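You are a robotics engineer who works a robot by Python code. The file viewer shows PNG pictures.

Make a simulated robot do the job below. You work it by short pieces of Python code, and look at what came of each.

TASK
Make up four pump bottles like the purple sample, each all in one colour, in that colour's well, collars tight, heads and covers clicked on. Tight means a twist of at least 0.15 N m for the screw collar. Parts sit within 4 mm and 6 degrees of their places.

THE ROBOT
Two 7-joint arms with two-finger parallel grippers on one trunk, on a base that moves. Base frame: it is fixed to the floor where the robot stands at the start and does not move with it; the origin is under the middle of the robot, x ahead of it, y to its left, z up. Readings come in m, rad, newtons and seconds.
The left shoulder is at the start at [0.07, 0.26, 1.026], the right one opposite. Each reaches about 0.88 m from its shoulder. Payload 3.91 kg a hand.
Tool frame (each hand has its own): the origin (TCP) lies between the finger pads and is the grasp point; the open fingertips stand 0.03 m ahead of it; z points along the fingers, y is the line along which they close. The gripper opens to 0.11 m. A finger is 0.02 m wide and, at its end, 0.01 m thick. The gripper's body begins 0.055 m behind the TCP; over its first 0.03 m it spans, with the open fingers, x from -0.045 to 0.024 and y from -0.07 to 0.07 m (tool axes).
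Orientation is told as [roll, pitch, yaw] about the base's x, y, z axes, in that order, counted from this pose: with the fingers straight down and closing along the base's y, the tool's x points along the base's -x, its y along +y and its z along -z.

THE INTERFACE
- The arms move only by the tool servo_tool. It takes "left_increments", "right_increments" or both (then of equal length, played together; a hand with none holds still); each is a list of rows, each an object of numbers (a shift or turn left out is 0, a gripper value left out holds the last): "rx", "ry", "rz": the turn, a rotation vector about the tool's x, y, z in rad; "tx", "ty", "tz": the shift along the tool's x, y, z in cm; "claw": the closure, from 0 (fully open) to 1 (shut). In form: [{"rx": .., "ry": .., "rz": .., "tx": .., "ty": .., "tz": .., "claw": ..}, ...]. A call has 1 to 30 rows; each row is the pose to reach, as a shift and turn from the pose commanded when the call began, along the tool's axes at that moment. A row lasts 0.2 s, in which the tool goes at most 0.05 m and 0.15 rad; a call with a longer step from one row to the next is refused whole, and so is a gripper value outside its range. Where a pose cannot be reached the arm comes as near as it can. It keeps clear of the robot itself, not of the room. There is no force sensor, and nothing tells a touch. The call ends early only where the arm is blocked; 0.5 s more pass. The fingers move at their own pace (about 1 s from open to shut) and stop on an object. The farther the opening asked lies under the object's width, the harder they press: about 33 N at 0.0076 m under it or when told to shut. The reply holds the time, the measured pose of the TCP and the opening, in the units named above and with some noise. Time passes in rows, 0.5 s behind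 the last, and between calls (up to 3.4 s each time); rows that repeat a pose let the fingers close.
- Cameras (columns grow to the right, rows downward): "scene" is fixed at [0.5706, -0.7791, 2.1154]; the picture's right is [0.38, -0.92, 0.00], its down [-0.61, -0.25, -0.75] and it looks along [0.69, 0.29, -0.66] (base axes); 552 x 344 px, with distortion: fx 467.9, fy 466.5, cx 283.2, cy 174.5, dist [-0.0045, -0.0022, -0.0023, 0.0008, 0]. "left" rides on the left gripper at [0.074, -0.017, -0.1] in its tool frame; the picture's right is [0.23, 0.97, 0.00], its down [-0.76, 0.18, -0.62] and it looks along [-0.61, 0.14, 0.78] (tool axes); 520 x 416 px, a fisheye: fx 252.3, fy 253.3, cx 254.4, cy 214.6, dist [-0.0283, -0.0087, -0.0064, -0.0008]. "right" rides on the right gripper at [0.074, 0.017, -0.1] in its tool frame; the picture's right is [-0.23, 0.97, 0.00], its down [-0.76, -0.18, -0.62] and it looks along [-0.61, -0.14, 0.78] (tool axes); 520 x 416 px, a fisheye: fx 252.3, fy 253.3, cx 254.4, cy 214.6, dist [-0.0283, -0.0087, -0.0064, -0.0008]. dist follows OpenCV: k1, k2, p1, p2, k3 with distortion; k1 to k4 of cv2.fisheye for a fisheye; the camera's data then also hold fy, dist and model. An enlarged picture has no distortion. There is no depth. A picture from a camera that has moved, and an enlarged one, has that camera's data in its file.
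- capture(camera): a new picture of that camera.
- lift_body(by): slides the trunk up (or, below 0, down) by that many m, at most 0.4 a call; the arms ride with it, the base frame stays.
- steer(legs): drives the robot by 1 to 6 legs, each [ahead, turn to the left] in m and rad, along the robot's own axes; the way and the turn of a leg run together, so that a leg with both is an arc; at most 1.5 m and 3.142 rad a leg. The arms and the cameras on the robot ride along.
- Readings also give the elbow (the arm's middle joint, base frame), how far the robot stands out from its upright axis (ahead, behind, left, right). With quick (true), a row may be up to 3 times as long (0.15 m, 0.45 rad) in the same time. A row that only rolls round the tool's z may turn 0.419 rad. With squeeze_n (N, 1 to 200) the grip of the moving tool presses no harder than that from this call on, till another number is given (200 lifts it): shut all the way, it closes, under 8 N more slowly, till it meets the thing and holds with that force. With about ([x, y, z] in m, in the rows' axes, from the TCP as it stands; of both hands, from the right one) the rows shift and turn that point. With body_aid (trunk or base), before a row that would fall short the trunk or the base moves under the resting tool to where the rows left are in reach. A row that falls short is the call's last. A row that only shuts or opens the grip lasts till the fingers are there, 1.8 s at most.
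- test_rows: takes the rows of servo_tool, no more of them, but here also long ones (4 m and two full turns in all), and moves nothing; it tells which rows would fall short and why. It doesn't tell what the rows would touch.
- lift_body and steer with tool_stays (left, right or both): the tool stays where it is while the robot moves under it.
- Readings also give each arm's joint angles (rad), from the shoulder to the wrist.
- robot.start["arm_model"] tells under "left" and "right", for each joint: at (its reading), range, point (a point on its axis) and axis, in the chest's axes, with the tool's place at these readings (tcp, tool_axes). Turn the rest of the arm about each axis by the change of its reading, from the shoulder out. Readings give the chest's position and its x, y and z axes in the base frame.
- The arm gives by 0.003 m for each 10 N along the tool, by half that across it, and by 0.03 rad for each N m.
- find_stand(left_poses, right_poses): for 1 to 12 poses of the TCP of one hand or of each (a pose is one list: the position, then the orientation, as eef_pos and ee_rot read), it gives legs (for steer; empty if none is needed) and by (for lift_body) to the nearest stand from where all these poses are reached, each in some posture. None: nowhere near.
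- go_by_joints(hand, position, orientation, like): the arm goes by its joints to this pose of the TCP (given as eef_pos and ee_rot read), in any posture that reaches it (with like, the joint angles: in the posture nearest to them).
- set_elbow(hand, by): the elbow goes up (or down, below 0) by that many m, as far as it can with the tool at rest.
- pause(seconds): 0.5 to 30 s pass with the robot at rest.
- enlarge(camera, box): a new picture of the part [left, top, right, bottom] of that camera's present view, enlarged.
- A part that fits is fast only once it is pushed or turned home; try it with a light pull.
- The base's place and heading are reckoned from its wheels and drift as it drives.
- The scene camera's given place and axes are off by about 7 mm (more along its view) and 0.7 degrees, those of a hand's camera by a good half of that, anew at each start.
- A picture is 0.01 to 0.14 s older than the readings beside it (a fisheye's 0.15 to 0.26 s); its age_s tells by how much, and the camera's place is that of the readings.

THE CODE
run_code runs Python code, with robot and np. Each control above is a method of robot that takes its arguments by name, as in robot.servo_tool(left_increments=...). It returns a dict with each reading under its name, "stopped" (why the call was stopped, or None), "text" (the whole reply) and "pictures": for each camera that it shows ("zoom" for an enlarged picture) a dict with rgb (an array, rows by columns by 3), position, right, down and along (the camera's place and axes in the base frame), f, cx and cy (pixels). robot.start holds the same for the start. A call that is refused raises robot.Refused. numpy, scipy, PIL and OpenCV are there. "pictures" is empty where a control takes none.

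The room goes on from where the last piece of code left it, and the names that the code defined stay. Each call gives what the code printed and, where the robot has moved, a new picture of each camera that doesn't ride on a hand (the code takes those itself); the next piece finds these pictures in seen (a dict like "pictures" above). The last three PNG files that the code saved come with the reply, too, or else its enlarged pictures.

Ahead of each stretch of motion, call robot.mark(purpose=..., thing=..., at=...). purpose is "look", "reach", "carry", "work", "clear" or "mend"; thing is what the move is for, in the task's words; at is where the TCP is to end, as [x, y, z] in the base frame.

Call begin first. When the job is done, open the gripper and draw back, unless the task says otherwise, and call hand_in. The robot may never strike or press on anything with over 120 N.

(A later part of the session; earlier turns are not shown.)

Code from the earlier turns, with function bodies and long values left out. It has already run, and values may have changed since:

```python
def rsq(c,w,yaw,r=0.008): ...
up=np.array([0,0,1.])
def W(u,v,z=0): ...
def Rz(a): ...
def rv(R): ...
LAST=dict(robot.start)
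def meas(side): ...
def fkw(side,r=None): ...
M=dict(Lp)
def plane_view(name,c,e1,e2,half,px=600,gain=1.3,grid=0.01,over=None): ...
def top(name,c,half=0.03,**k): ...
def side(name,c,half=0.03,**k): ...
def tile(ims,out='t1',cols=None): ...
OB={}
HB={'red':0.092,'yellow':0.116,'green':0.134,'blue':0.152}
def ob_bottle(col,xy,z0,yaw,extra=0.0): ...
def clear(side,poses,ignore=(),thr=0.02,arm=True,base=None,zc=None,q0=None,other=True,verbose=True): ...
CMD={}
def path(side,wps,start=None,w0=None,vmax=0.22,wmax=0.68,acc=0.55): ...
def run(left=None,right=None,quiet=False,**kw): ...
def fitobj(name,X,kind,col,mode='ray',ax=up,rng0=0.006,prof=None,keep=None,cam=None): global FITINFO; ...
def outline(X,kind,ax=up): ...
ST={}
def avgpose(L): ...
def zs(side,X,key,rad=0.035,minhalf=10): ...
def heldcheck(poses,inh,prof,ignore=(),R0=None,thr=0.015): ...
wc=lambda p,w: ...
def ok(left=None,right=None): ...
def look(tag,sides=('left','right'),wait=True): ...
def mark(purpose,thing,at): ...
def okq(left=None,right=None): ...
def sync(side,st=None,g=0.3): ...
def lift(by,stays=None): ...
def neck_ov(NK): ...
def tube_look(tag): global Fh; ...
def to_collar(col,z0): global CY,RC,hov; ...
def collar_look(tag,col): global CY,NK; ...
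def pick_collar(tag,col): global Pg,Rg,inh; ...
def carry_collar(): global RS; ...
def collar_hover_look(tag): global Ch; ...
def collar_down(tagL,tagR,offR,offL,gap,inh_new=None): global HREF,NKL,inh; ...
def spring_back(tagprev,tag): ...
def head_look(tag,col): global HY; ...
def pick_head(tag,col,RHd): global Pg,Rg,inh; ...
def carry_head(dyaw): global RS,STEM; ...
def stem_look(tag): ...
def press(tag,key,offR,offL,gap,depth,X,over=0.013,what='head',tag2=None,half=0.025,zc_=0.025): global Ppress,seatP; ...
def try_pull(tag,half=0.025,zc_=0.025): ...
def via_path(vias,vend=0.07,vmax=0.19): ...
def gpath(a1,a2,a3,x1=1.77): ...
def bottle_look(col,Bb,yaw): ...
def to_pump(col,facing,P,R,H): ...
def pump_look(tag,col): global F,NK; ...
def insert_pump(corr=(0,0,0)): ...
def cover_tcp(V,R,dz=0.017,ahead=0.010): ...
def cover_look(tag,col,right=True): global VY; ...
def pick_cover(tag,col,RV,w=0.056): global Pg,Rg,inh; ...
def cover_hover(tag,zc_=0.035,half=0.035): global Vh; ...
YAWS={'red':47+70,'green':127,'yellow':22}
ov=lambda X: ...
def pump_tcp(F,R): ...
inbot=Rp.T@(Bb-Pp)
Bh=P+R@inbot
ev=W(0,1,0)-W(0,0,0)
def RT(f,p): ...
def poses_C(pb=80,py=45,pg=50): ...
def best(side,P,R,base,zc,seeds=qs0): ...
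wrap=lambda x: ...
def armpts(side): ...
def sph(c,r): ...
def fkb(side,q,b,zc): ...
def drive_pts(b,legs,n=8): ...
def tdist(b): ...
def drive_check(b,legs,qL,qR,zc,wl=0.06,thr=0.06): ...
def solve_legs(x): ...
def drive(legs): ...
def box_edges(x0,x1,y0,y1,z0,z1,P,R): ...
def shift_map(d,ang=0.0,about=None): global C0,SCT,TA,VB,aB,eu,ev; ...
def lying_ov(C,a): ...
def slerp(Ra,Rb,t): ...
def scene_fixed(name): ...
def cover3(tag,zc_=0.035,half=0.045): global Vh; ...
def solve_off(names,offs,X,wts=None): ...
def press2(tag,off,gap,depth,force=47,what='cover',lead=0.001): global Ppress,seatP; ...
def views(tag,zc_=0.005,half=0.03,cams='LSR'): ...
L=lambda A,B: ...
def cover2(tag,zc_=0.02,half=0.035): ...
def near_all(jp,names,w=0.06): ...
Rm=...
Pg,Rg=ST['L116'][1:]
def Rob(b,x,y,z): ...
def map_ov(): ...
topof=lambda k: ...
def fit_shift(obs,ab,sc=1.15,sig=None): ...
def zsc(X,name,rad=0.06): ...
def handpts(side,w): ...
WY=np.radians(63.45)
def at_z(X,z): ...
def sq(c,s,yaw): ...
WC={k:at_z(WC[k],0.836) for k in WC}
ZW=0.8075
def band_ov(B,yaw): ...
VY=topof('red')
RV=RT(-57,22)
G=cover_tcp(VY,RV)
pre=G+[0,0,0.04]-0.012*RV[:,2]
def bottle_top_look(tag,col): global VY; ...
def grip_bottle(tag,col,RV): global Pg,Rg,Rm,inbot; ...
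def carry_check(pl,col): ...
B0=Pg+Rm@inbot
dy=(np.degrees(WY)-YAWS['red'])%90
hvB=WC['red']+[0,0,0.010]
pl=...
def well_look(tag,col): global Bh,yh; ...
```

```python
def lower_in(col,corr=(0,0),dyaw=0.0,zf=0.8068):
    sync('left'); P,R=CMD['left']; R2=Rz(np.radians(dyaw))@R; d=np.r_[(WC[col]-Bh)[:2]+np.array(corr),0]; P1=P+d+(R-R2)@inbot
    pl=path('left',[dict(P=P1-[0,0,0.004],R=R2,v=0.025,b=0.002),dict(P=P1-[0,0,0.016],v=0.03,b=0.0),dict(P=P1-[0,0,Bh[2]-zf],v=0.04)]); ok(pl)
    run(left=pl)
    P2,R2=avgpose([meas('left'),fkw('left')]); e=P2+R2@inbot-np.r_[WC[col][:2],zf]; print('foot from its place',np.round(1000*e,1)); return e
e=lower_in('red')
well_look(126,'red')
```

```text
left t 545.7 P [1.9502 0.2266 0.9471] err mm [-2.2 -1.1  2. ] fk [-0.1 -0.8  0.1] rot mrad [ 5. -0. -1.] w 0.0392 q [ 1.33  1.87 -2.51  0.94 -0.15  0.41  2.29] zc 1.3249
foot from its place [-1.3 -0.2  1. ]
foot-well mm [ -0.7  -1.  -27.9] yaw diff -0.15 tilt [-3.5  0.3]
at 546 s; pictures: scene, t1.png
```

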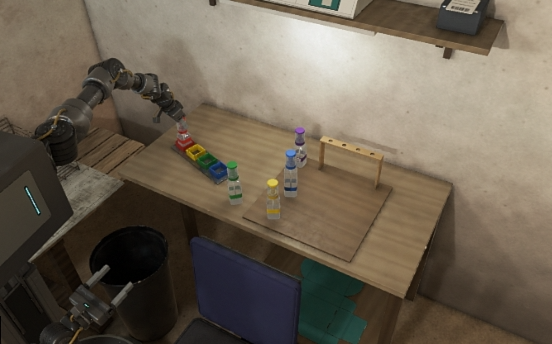

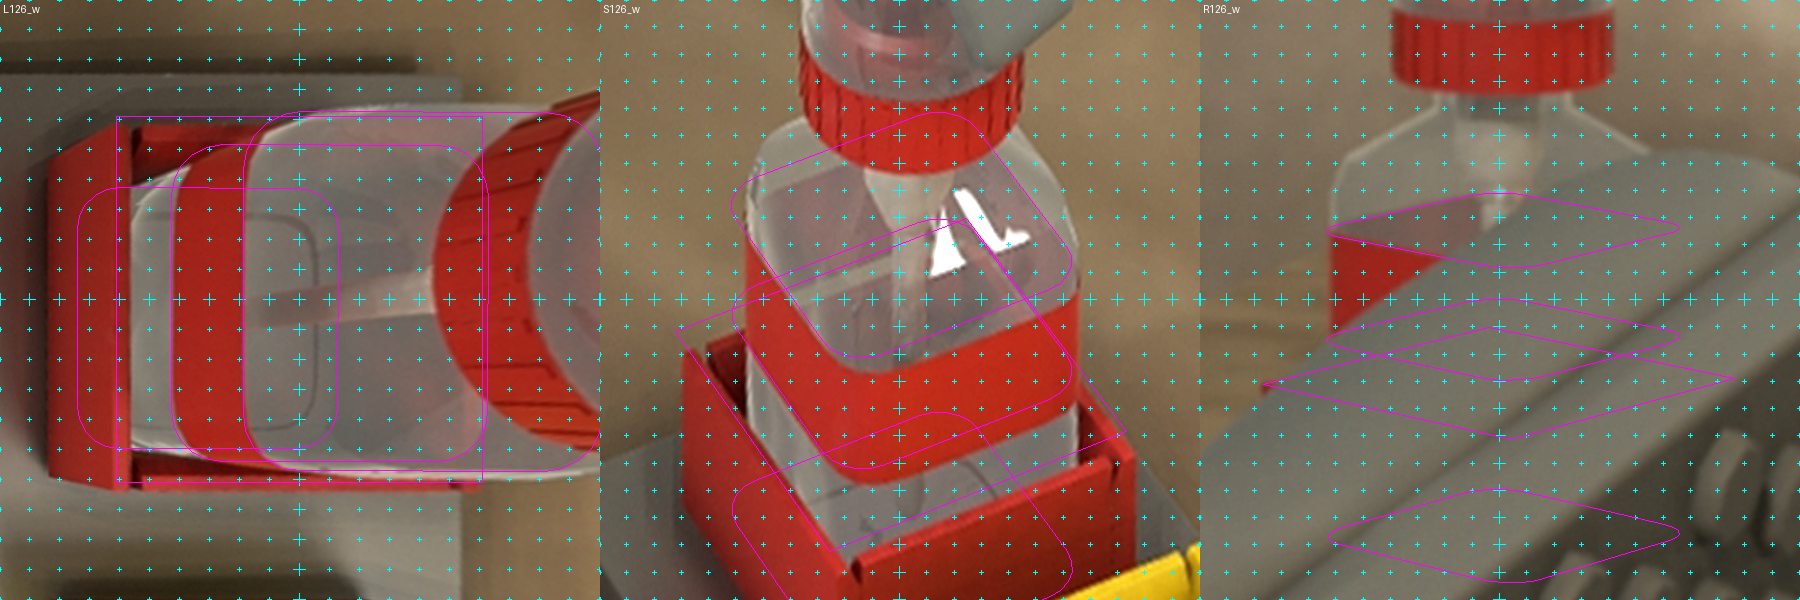

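```python
def release(col,w=0.058):
    P,R=CMD['left']; mark('clear','the %s bottle'%col,P+[0,0,0.05])
    run(left=[(P-[0,0,0.0005],R,0.0),(P-[0,0,0.0005],R,w)],quiet=True)
    M['b_'+col]=np.r_[WC[col][:2],ZW]; YAWS[col]=np.degrees(WY); ob_bottle(col,WC[col][:2],ZW,WY,0.058)
release('red')
COL='yellow'; VY=topof('yellow'); RV=RT(-58,22); G=cover_tcp(VY,RV); pre=G+[0,0,0.04]-0.012*RV[:,2]
P,R=CMD['left']
pl=path('left',[dict(P=P-0.03*R[:,2]+[0,0,0.04],b=0.03,v=0.14),dict(P=W(0.19,0.80,1.062),R=RT(-42,22),b=0.12),dict(P=pre+[0,0,0.04]-0.012*RV[:,2],R=RV,w=0.062,b=0.035),dict(P=pre,v=0.1)])
clear('left',pl+[(G,RV,0.056)],thr=0.035); ok(pl+[(G,RV,0.056)])
nr=near_all(pl,('n_green','n_blue')); print(nr); assert min(nr.values())>0.02
mark('reach','the yellow bottle',G)
run(left=pl)
bottle_top_look(127,'yellow')
```

```text
left n 20 margin (np.float64(-0.04), 19) j7 [1.53 1.53 2.62 2.62] near: {'finger-n_yellow': (0.008, 19), 'finger-n_red': (0.009, 1)}
{'n_green': np.float64(0.044), 'n_blue': np.float64(0.079)}
left t 551.6 P [ 1.6826 -0.3002  1.0239] err mm [-0.4  0.4  1.2] fk [-0.6 -0.7  2.5] rot mrad [-5.  3.  2.] w 0.0624 q [ 1.06  1.2  -0.96  1.19 -1.24 -0.33  1.83] zc 1.3298
[-0.0018 -0.0007  0.    ] 0.14 0.98 0.9996949496534169
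at 552 s; pictures: scene, t1.png
```

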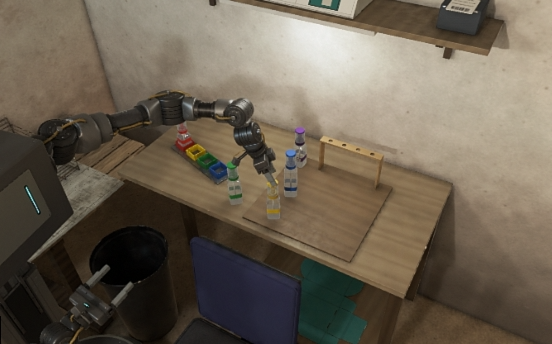

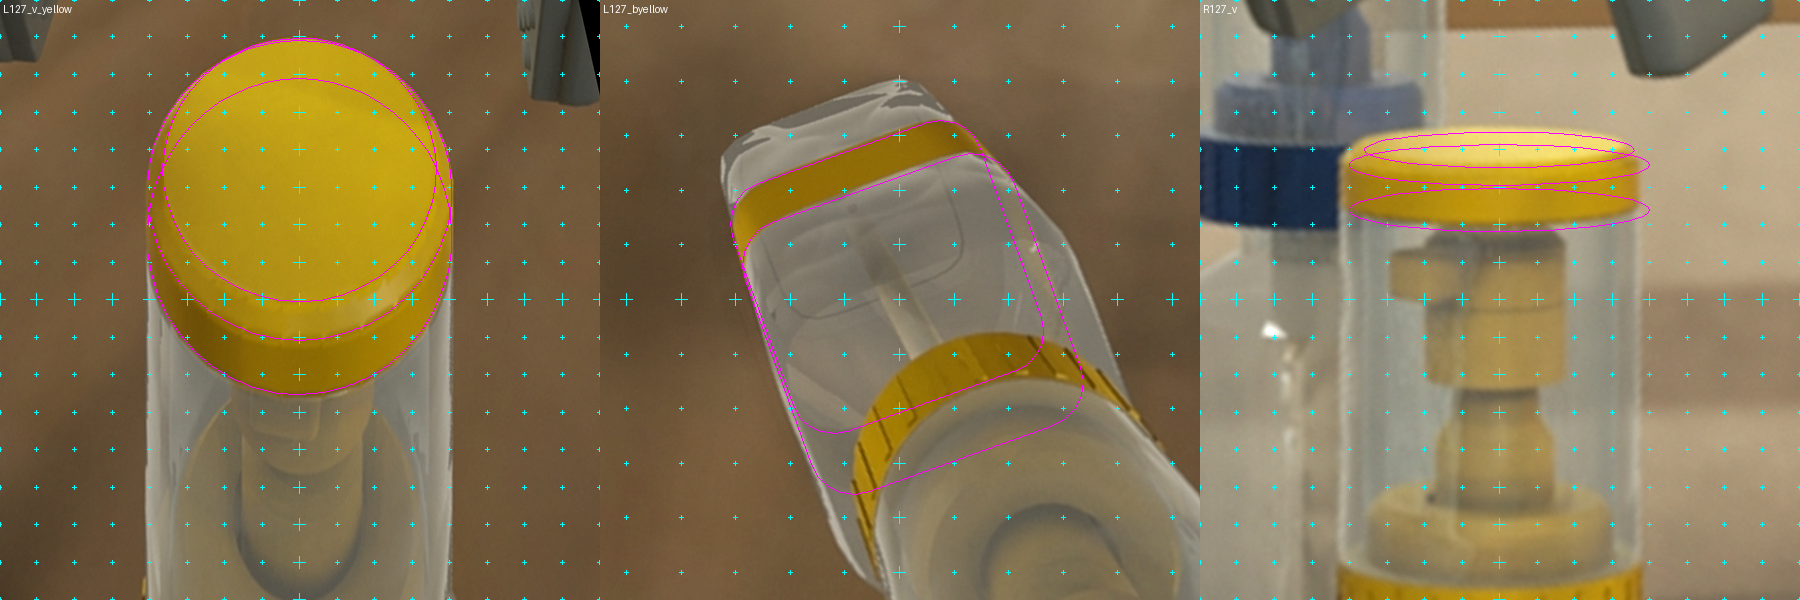

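```python
grip_bottle(128,'yellow',RV)
B0=Pg+Rm@inbot; dy=(np.degrees(WY)-YAWS['yellow'])%90; hvB=WC['yellow']+[0,0,0.010]
pl=via_path([(B0+[0,0,0.055],0,0.03),(W(0.215,0.68,0.872),8,0.06),(W(0.245,0.85,0.872),dy*0.6,0.08),(hvB+[0,0,0.02],dy,0.015),(hvB,dy,0)],vend=0.05)
carry_check(pl,'yellow'); print(okq(pl+[(pl[-1][0]-[0,0,0.04],pl[-1][1],0.0)]),near_all(pl,('n_green','n_blue','n_red'),0.04))
```

```text
left t 553.9 P [ 1.6821 -0.3074  0.969 ] err mm [-0.9 -2.   0.4] fk [-1.2 -1.6  0.4] rot mrad [-1.  0.  0.] w 0.0392 q [ 0.96  1.14 -0.98  1.11 -1.1  -0.32  1.77] zc 1.3298
inbot [0.0585 0.0015 0.1508]
left n 19 margin (np.float64(0.45), 8) j7 [2.02 1.88 2.82 2.82] near: {}
held near: {'board': (0.012, 0), 'wells': (0.01, 18), 'b_red': (0.025, 18), 'n_red': (0.03, 18)}
19 OK
OK {'n_green': np.float64(0.072), 'n_blue': np.float64(0.062), 'n_red': np.float64(0.04)}
at 554 s; pictures: scene
```

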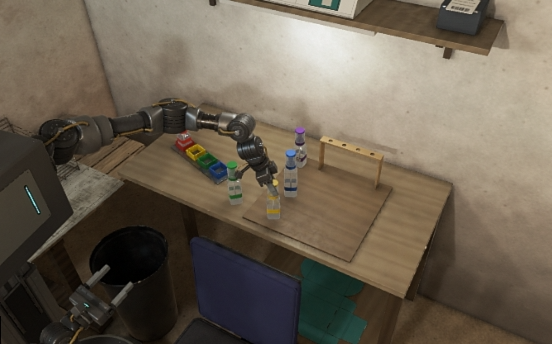

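```python
mark('carry','the yellow bottle into the yellow well',pl[-1][0]-[0,0,0.038])
run(left=pl)
well_look(129,'yellow')
```

```text
left t 558.2 P [1.914  0.1515 1.0042] err mm [-1.2  0.9 -3.5] fk [-1.9  1.1 -2.2] rot mrad [-1.  1. -3.] w 0.0392 q [ 0.87  1.96 -1.85  1.31 -0.39  0.19  2.37] zc 1.3269
foot-well mm [-0.2  0.8  7.3] yaw diff -0.21 tilt [-0.  -1.2]
at 559 s; pictures: scene, t1.png
```

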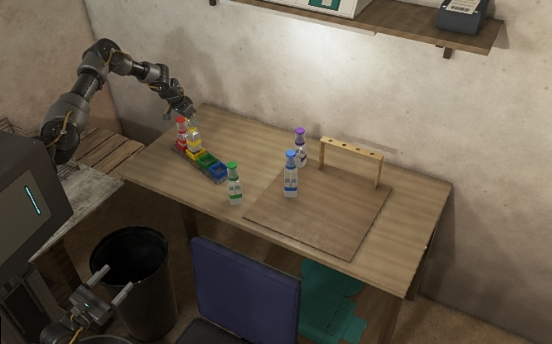

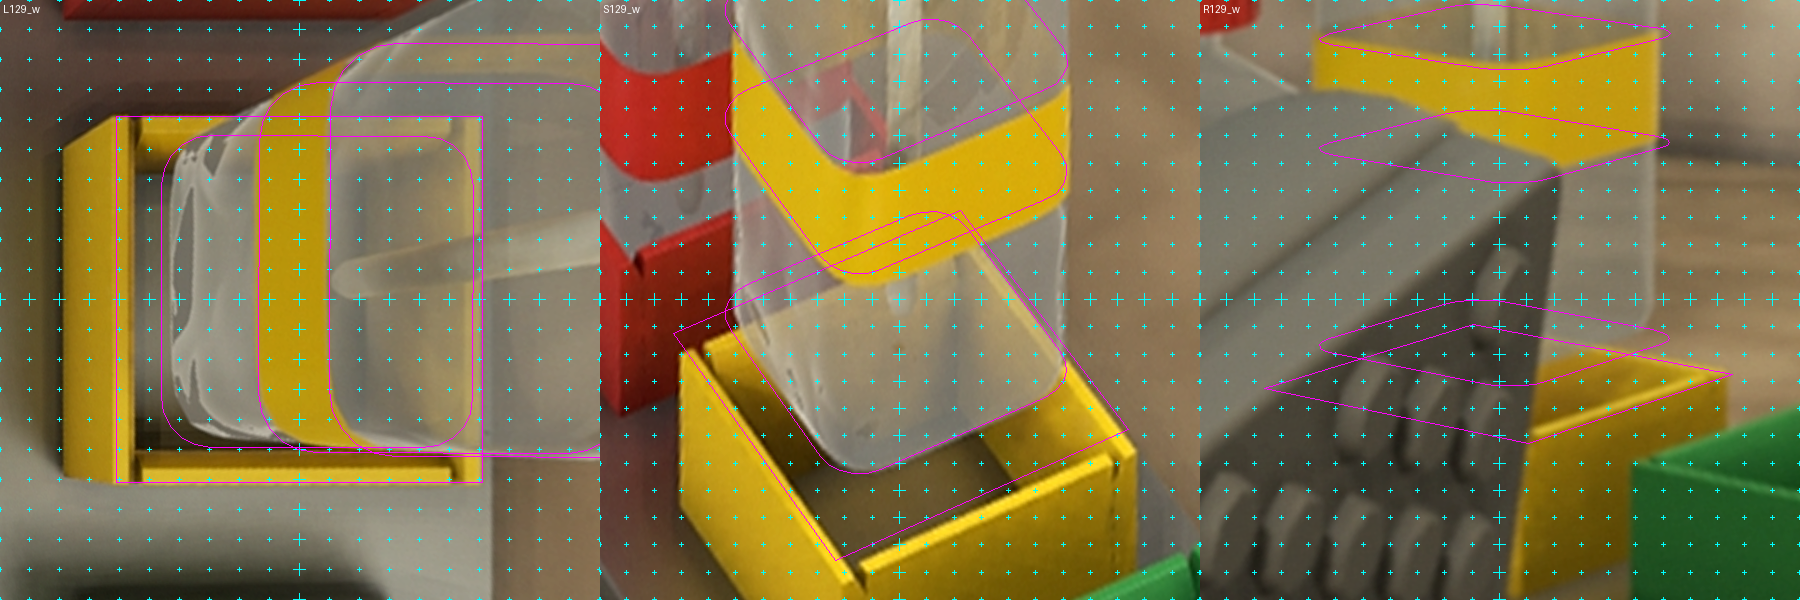

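```python
e=lower_in('yellow',corr=(-0.0003,-0.0004))
assert e[2]<0.003
release('yellow')
COL='green'; VY=topof('green'); RV=RT(-45,22); G=cover_tcp(VY,RV); pre=G+[0,0,0.04]-0.012*RV[:,2]
P,R=CMD['left']
pl=path('left',[dict(P=P-0.03*R[:,2]+[0,0,0.045],b=0.03,v=0.14),dict(P=pre+[0,0,0.025]-0.012*RV[:,2]+0.03*ev,R=RV,w=0.062,b=0.035),dict(P=pre,v=0.1)])
clear('left',pl+[(G,RV,0.056)],thr=0.035); ok(pl+[(G,RV,0.056)])
mark('reach','the green bottle',G)
run(left=pl)
bottle_top_look(130,'green')
```

```text
left t 560.3 P [1.9139 0.1494 0.9693] err mm [-0.9 -0.7  0.8] fk [-0.7 -0.   1.4] rot mrad [-2.  1. -2.] w 0.0392 q [ 0.93  1.89 -2.    1.25 -0.3   0.18  2.4 ] zc 1.3269
foot from its place [-1.3 -1.2  1.1]
left n 14 margin (np.float64(0.5), 4) j7 [2.73 2.34 2.84 2.34] near: {'finger-n_yellow': (0.008, 0), 'finger-n_green': (0.008, 13), 'finger-n_red': (0.027, 0)}
left t 564.2 P [ 1.7104 -0.1268  1.0348] err mm [-1.9 -1.1  0.9] fk [-2.7 -1.2  1.3] rot mrad [ 1. -2. -2.] w 0.0615 q [ 0.64  1.7  -0.95  1.78 -0.97 -0.22  2.31] zc 1.3269
[-0.0021  0.0006  0.    ] 0.11 0.99 0.986581158555565
at 565 s; pictures: scene, t1.png
```

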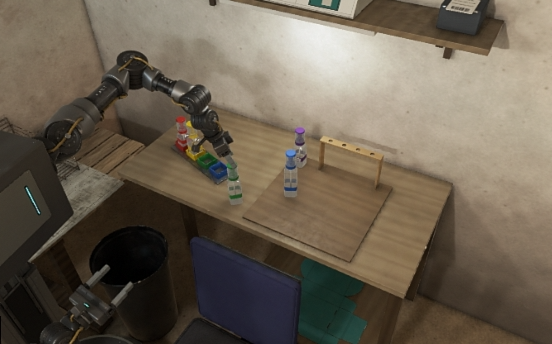

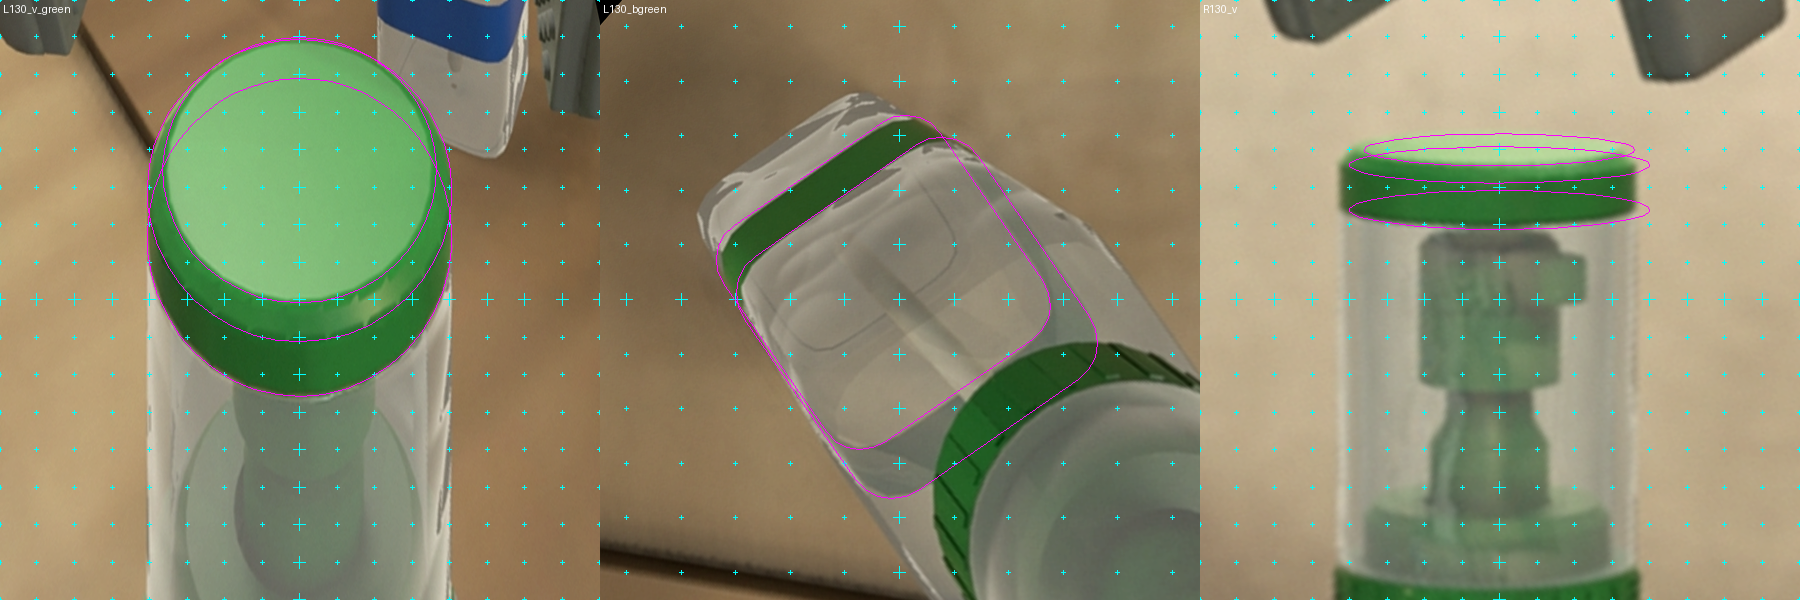

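```python
grip_bottle(131,'green',RV)
B0=Pg+Rm@inbot; dy=(np.degrees(WY)-YAWS['green'])%90; hvB=WC['green']+[0,0,0.011]
pl=via_path([(B0+[0,0,0.06],0,0.035),(np.r_[(0.45*B0+0.55*hvB)[:2],0.868],dy*0.6,0.06),(hvB+[0,0,0.018],dy,0.015),(hvB,dy,0)],vend=0.05)
carry_check(pl,'green'); ok(pl+[(pl[-1][0]-[0,0,0.04],pl[-1][1],0.0)]); nr=near_all(pl,('n_yellow','n_blue','n_red'),0.04); print(nr); assert min(nr.values())>0.02
mark('carry','the green bottle into the green well',pl[-1][0]-[0,0,0.039])
run(left=pl)
well_look(132,'green')
```

```text
left t 566.8 P [ 1.7136 -0.1287  0.9797] err mm [ 0.8 -0.  -0.1] fk [-1.4 -0.1 -0.2] rot mrad [ 5. -1.  0.] w 0.0391 q [ 0.58  1.64 -1.03  1.7  -0.83 -0.26  2.27] zc 1.3269
inbot [ 0.0643 -0.0007  0.1697]
left n 11 margin (np.float64(0.58), 8) j7 [2.34 2.34 2.49 2.49] near: {}
held near: {'wells': (0.011, 10), 'b_yellow': (0.025, 10), 'n_yellow': (0.03, 10)}
11 OK
{'n_yellow': np.float64(0.04), 'n_blue': np.float64(0.187), 'n_red': np.float64(0.127)}
left t 569.6 P [1.8769 0.0763 1.0271] err mm [ 1.4  1.4 -1.3] fk [ 2.1  1.1 -2.5] rot mrad [-2. -0.  2.] w 0.0391 q [ 0.71  1.96 -1.55  1.47 -0.53  0.07  2.45] zc 1.3276
foot-well mm [3.1 1.3 9.2] yaw diff 0.13 tilt [-2.   5.3]
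at 570 s; pictures: scene, t1.png
```

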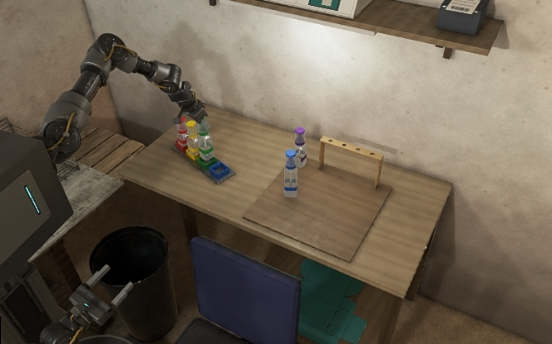

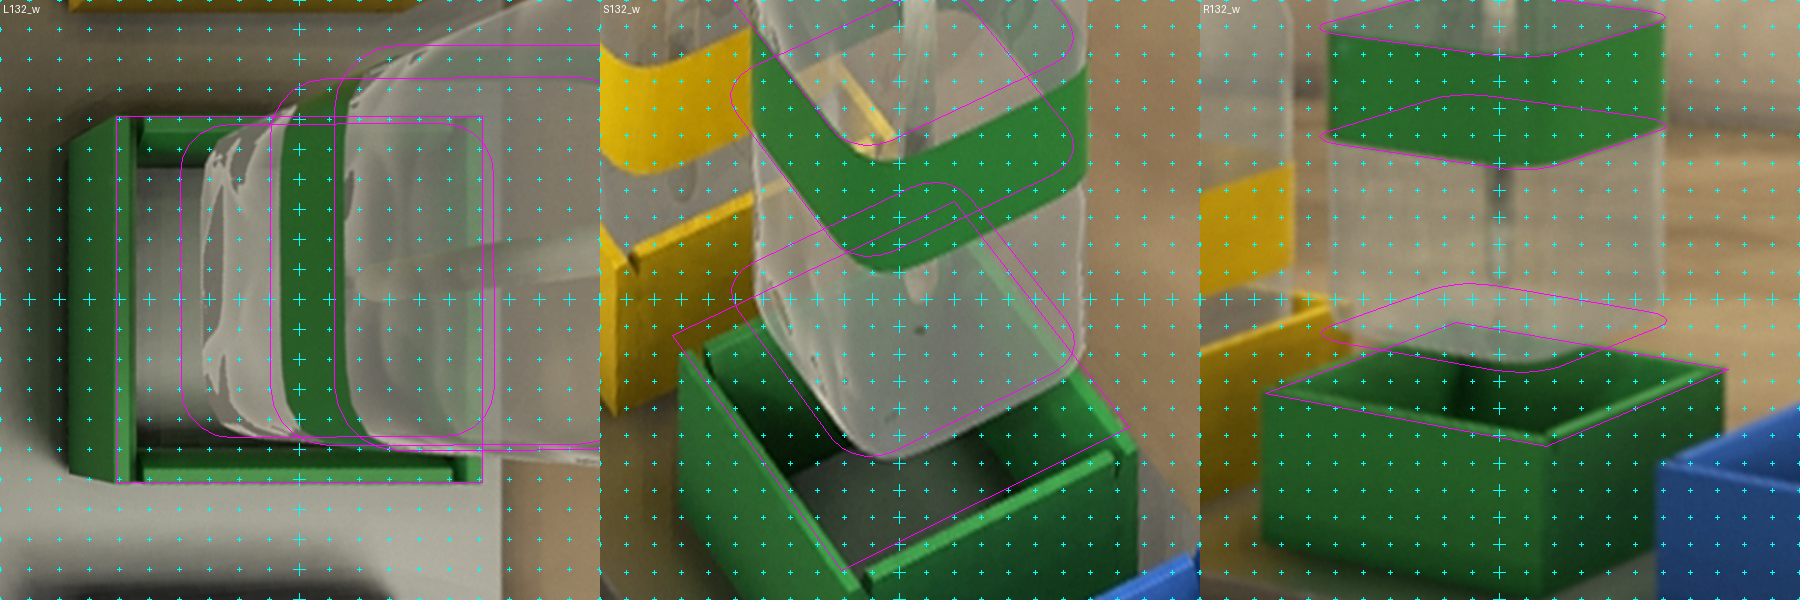

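```python
e=lower_in('green',corr=(-0.0003,0.0011))
assert e[2]<0.003
release('green')
COL='blue'; VY=topof('blue'); RV=RT(-58,27); G=cover_tcp(VY,RV); pre=G+[0,0,0.04]-0.012*RV[:,2]
P,R=CMD['left']
pl=path('left',[dict(P=P-0.03*R[:,2]+[0,0,0.045],b=0.03,v=0.14),dict(P=pre+[0,0,0.015]-0.015*RV[:,2]+0.04*ev,R=RV,w=0.062,b=0.035),dict(P=pre,v=0.1)])
clear('left',pl+[(G,RV,0.056)],thr=0.035); ok(pl+[(G,RV,0.056)])
mark('reach','the blue bottle',G)
run(left=pl)
bottle_top_look(133,'blue')
```

```text
left t 571.9 P [1.8734 0.0765 0.9915] err mm [-1.7  0.2  3.3] fk [-0.5  0.1  2.9] rot mrad [-2. -0.  1.] w 0.0391 q [ 0.72  1.9  -1.64  1.45 -0.45  0.04  2.47] zc 1.3276
foot from its place [-1.4  1.2  3.1]
Traceback (most recent call last):
  File "code245", line 2, in <module>
    assert e[2]<0.003
           ^^^^^^^^^^
AssertionError
at 572 s; pictures: scene
```

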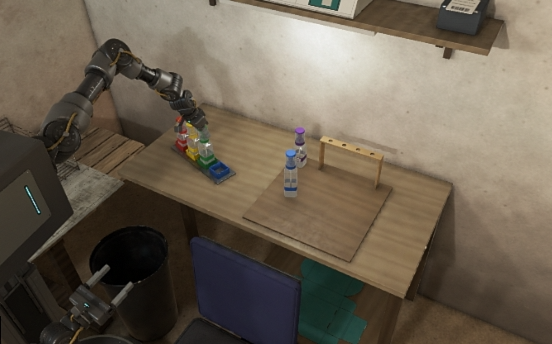

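```python
well_look(133,'green')
ims=[]
for k in ('yellow','green'):
    s=zsc(WC[k]+[0,0,0.005],'S133'+k,0.05); ims.append(side(s,WC[k]+[0,0,0.0],0.045,grid=0.005))
tile(ims,'t0')
```

```text
foot-well mm [ -1.3   0.1 -27.1] yaw diff 0.15 tilt [-2.5  4. ]
at 572 s; pictures: scene, t1.png, t0.png
```

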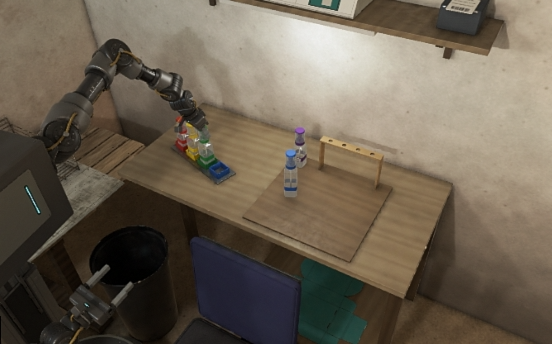

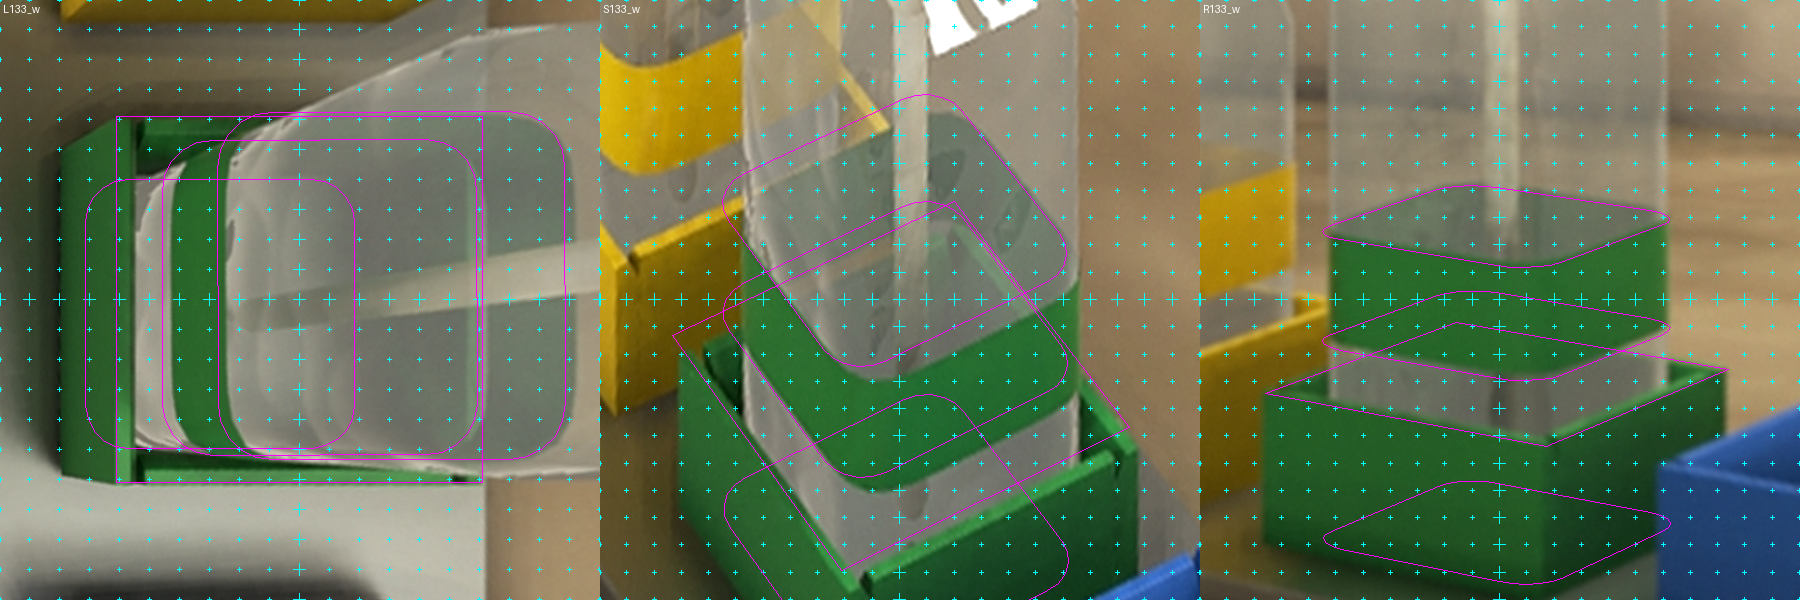

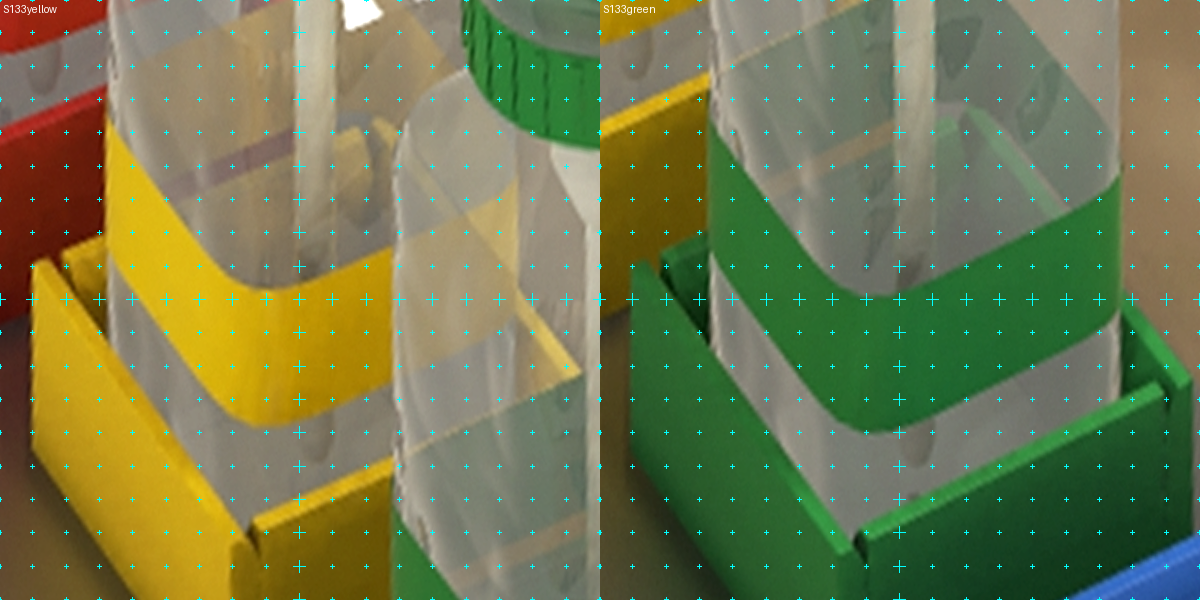

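```python
release('green')
COL='blue'; VY=topof('blue'); RV=RT(-58,27); G=cover_tcp(VY,RV); pre=G+[0,0,0.04]-0.012*RV[:,2]
P,R=CMD['left']
pl=path('left',[dict(P=P-0.03*R[:,2]+[0,0,0.045],b=0.03,v=0.14),dict(P=pre+[0,0,0.015]-0.015*RV[:,2]+0.04*ev,R=RV,w=0.062,b=0.035),dict(P=pre,v=0.1)])
clear('left',pl+[(G,RV,0.056)],thr=0.035); ok(pl+[(G,RV,0.056)])
mark('reach','the blue bottle',G)
run(left=pl)
bottle_top_look(134,'blue')
```

```text
left n 15 margin (np.float64(-0.42), 14) j7 [2.53 2.14 2.63 2.63] near: {'finger-n_green': (0.008, 0), 'finger-n_blue': (0.008, 14), 'finger-n_yellow': (0.025, 0)}
left t 577.1 P [ 1.8166 -0.3211  1.0648] err mm [-2.6  0.   1.9] fk [-3.6 -1.7  1.5] rot mrad [-1.  3.  1.] w 0.0622 q [ 1.38  0.97 -0.39  0.05 -0.96 -0.66  0.57] zc 1.3276
[-0.0037  0.0009  0.    ] 0.09 0.99 0.9878993101901885
at 578 s; pictures: scene, t1.png
```

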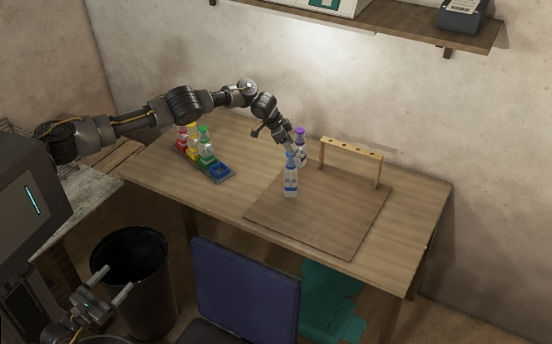

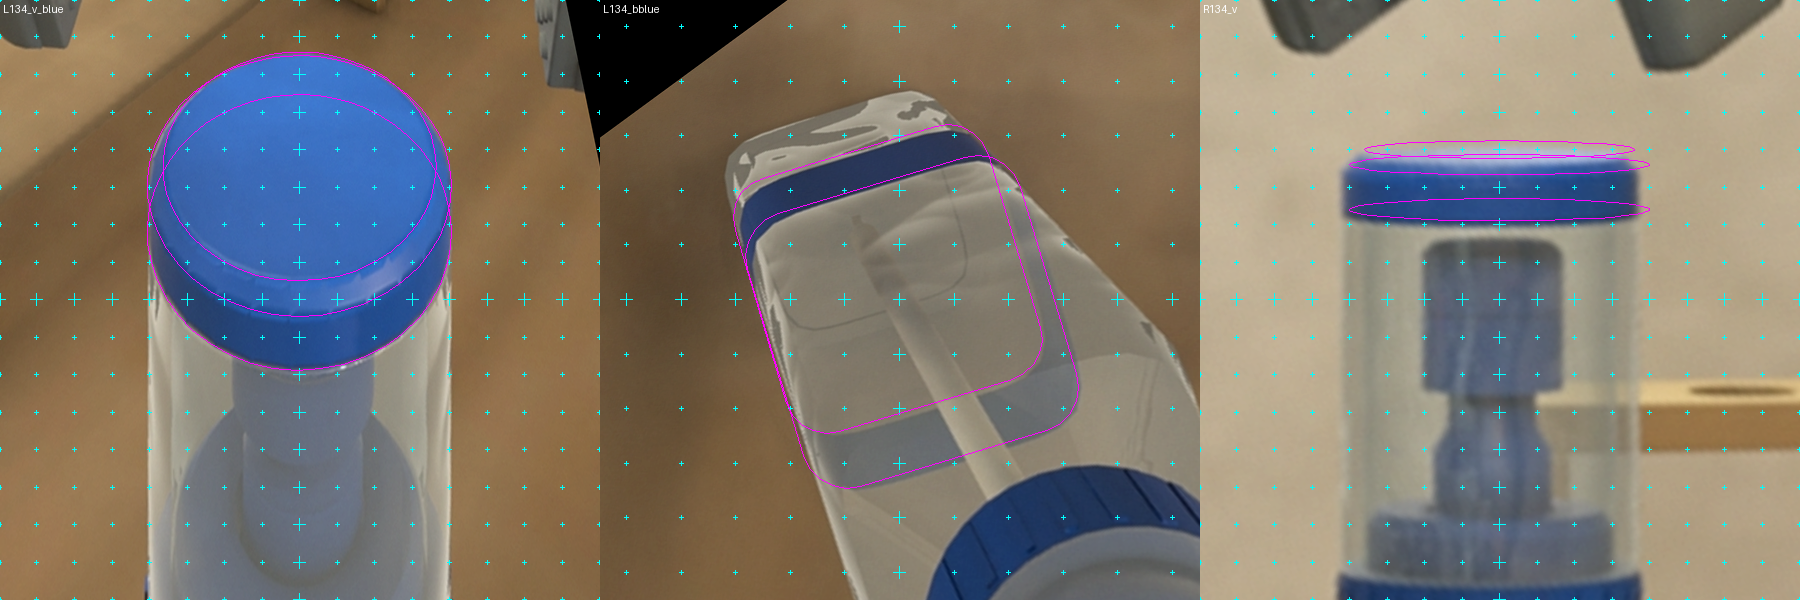

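```python
lift(-0.04)
look(135,('left',),wait=False); sync('left'); G=cover_tcp(VY,RV,dz=0.02); print(CMD['left'][0]-G)
pl=path('left',[dict(P=G,R=RV,w=0.054,v=0.05)],vmax=0.1); ok(pl)
run(left=pl+[pl[-1]]+[(G,RV,0.0)],squeeze_n=200)
assert 0.036<LAST['left_width']<0.042
look(136,wait=False); Pg,Rm=ST['L136'][1:]; B=np.r_[VY[:2],M['b_blue'][2]]; inbot=Rm.T@(B-Pg); print('inbot',inbot); inbot[1]=0
OB.pop('b_blue',None); OB.pop('n_blue',None); sync('left'); Rg=CMD['left'][1]
B0=Pg+Rm@inbot; dy=(np.degrees(WY)-YAWS['blue'])%90; hvB=WC['blue']+[0,0,0.011]
pl=via_path([(B0+[-0.003,0.003,0.045],0,0.03),(np.r_[(0.45*B0+0.55*hvB)[:2],0.866],dy*0.6,0.06),(hvB+[0,0,0.018],dy,0.015),(hvB,dy,0)],vend=0.05)
carry_check(pl,'blue'); print(okq(pl+[(pl[-1][0]-[0,0,0.04],pl[-1][1],0.0)]),near_all(pl,('n_yellow','n_green','sample_top'),0.04))
```

```text
lift 578.7 -0.0404 zc 1.2872 [ 1.8153 -0.3217  1.0257] [ 1.0946 -0.0458  0.9837]
[-0.0019  0.0041  0.0167]
left t 580.6 P [ 1.8194 -0.3252  1.0074] err mm [ 1.7  0.1 -1.8] fk [ 1.   0.6 -0.6] rot mrad [-4.  3.  2.] w 0.0391 q [ 1.29  0.96 -0.17  0.07 -0.85 -0.77  0.42] zc 1.2874
inbot [ 0.0881 -0.001   0.1809]
left n 12 margin (np.float64(0.06), 10) j7 [-0.35 -0.35  0.21 -0.05] near: {}
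held near: {'board': (0.013, 0), 'wells': (0.011, 11), 'b_green': (0.026, 11), 'n_green': (0.031, 11)}
12 OK
OK {'n_yellow': np.float64(0.126), 'n_green': np.float64(0.039), 'sample_top': np.float64(0.137)}
at 581 s; pictures: scene
```

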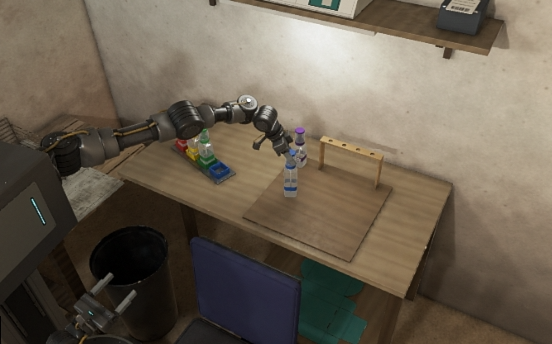

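```python
mark('carry','the blue bottle into the blue well',pl[-1][0]-np.array([0,0,0.039]))
run(left=pl)
well_look(137,'blue')
```

```text
left t 584.4 P [ 1.8352 -0.0022  1.0468] err mm [-2.  -0.9 -1.4] fk [-1.  -0.4 -1.5] rot mrad [ 7.  2. -1.] w 0.0391 q [ 0.56  1.98 -1.13  1.67 -0.82 -0.13  2.69] zc 1.2856
foot-well mm [-1.1  0.5 10.6] yaw diff -0.1 tilt [ 1.2 -8.4]
at 585 s; pictures: scene, t1.png
```

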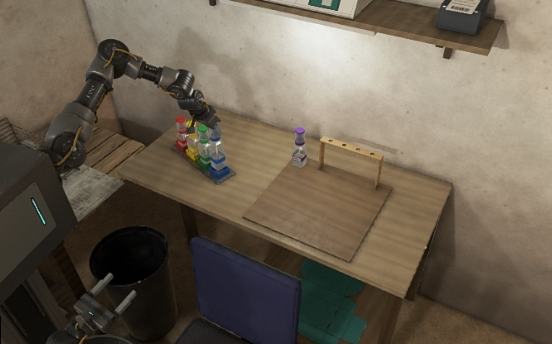

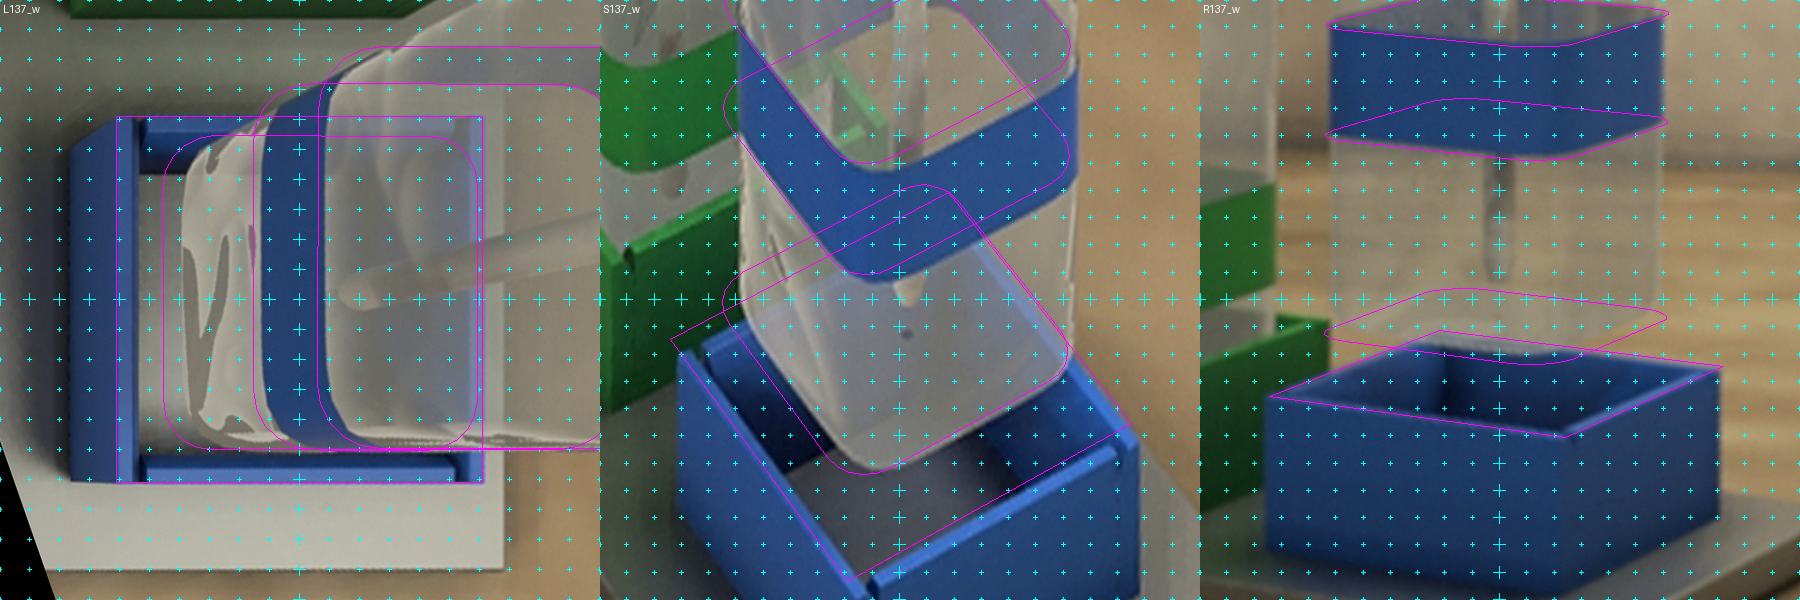

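```python
import dis
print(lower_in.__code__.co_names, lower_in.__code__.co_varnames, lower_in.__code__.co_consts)
dis.dis(lower_in)
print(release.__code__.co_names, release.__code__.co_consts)
print(WY)
```

```text
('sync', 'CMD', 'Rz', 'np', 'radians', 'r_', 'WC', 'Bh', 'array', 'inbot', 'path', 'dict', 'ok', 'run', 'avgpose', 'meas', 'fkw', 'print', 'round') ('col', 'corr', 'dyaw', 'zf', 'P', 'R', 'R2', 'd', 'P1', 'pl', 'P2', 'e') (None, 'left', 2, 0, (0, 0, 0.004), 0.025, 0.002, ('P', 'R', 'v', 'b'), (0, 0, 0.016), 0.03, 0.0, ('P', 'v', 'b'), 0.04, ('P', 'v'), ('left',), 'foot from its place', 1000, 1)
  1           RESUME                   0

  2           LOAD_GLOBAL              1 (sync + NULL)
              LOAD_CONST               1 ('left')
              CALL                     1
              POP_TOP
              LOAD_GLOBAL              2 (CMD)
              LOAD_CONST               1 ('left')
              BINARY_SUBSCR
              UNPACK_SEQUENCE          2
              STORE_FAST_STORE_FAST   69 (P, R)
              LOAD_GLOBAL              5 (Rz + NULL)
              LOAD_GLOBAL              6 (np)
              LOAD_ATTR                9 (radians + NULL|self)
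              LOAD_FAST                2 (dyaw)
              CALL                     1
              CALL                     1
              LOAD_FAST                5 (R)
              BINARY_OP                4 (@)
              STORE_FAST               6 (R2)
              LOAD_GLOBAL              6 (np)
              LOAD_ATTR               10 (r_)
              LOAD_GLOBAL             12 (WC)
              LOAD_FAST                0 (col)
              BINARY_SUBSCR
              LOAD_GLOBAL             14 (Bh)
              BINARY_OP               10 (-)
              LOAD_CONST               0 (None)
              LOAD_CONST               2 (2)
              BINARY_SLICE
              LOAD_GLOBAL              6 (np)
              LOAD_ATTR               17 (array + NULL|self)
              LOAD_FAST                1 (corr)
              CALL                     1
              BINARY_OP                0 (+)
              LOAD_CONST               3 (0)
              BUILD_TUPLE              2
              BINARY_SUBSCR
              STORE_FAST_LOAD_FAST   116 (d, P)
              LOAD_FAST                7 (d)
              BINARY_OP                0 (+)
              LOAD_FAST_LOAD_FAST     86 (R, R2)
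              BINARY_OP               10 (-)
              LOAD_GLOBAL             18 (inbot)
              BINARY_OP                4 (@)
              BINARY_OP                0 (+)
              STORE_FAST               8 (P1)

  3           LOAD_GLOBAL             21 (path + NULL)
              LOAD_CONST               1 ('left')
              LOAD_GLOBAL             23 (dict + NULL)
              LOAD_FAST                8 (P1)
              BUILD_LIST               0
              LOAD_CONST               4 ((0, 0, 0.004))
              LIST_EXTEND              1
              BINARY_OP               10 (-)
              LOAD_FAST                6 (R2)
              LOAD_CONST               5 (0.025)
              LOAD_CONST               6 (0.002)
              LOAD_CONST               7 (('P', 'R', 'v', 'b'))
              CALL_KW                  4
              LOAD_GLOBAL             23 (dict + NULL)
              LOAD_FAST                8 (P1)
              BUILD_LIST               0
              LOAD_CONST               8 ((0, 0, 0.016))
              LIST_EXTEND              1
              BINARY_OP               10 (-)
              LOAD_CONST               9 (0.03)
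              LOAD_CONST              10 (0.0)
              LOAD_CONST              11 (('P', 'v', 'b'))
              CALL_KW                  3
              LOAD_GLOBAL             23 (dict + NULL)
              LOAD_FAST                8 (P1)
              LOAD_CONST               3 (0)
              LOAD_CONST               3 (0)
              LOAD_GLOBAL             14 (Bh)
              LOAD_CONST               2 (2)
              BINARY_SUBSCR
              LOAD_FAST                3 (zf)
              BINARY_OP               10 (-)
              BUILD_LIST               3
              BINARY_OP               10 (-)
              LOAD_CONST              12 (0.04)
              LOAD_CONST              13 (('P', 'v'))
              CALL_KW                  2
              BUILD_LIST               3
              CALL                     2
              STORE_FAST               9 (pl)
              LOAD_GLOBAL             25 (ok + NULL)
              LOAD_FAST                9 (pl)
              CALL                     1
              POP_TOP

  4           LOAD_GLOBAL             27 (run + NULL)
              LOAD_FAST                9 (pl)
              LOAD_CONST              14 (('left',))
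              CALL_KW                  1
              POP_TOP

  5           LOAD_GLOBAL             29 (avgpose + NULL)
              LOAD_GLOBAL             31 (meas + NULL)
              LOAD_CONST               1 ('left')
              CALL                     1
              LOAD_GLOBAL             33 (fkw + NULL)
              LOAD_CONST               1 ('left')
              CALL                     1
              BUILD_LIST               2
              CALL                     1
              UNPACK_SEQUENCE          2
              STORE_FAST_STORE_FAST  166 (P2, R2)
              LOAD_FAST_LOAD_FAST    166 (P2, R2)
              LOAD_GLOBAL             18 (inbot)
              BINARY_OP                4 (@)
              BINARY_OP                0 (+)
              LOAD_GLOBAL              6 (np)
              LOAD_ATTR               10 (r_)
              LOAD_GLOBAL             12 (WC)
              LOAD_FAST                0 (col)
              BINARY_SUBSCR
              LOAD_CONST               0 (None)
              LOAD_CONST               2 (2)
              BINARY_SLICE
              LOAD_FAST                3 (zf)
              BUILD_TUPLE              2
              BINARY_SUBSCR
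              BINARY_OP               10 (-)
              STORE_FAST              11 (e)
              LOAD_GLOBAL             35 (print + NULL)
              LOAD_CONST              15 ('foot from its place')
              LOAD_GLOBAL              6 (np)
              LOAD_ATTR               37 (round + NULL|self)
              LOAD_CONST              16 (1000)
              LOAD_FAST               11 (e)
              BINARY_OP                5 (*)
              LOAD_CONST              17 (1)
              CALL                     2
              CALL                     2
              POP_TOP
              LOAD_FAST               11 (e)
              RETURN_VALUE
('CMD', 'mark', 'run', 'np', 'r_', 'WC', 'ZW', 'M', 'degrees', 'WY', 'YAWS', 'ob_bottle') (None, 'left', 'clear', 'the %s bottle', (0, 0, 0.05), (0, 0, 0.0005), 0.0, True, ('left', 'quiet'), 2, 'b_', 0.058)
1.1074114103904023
at 585 s; pictures: none, as the robot has not moved
```

```python
e1=np.array([np.sin(WY),-np.cos(WY)])
e=lower_in('blue',corr=tuple(-0.0012*e1))
well_look(138,'blue')
```

```text
left t 587.3 P [ 1.8363 -0.0023  1.0087] err mm [-0.  -0.4  0.7] fk [ 1.1 -0.  -0.1] rot mrad [7. 1. 1.] w 0.0391 q [ 0.56  1.92 -1.21  1.64 -0.74 -0.18  2.69] zc 1.2857
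foot from its place [-0.8  0.8  0.3]
foot-well mm [ -0.5   1.3 -28.6] yaw diff -0.03 tilt [  1.3 -10.4]
at 588 s; pictures: scene, t1.png
```

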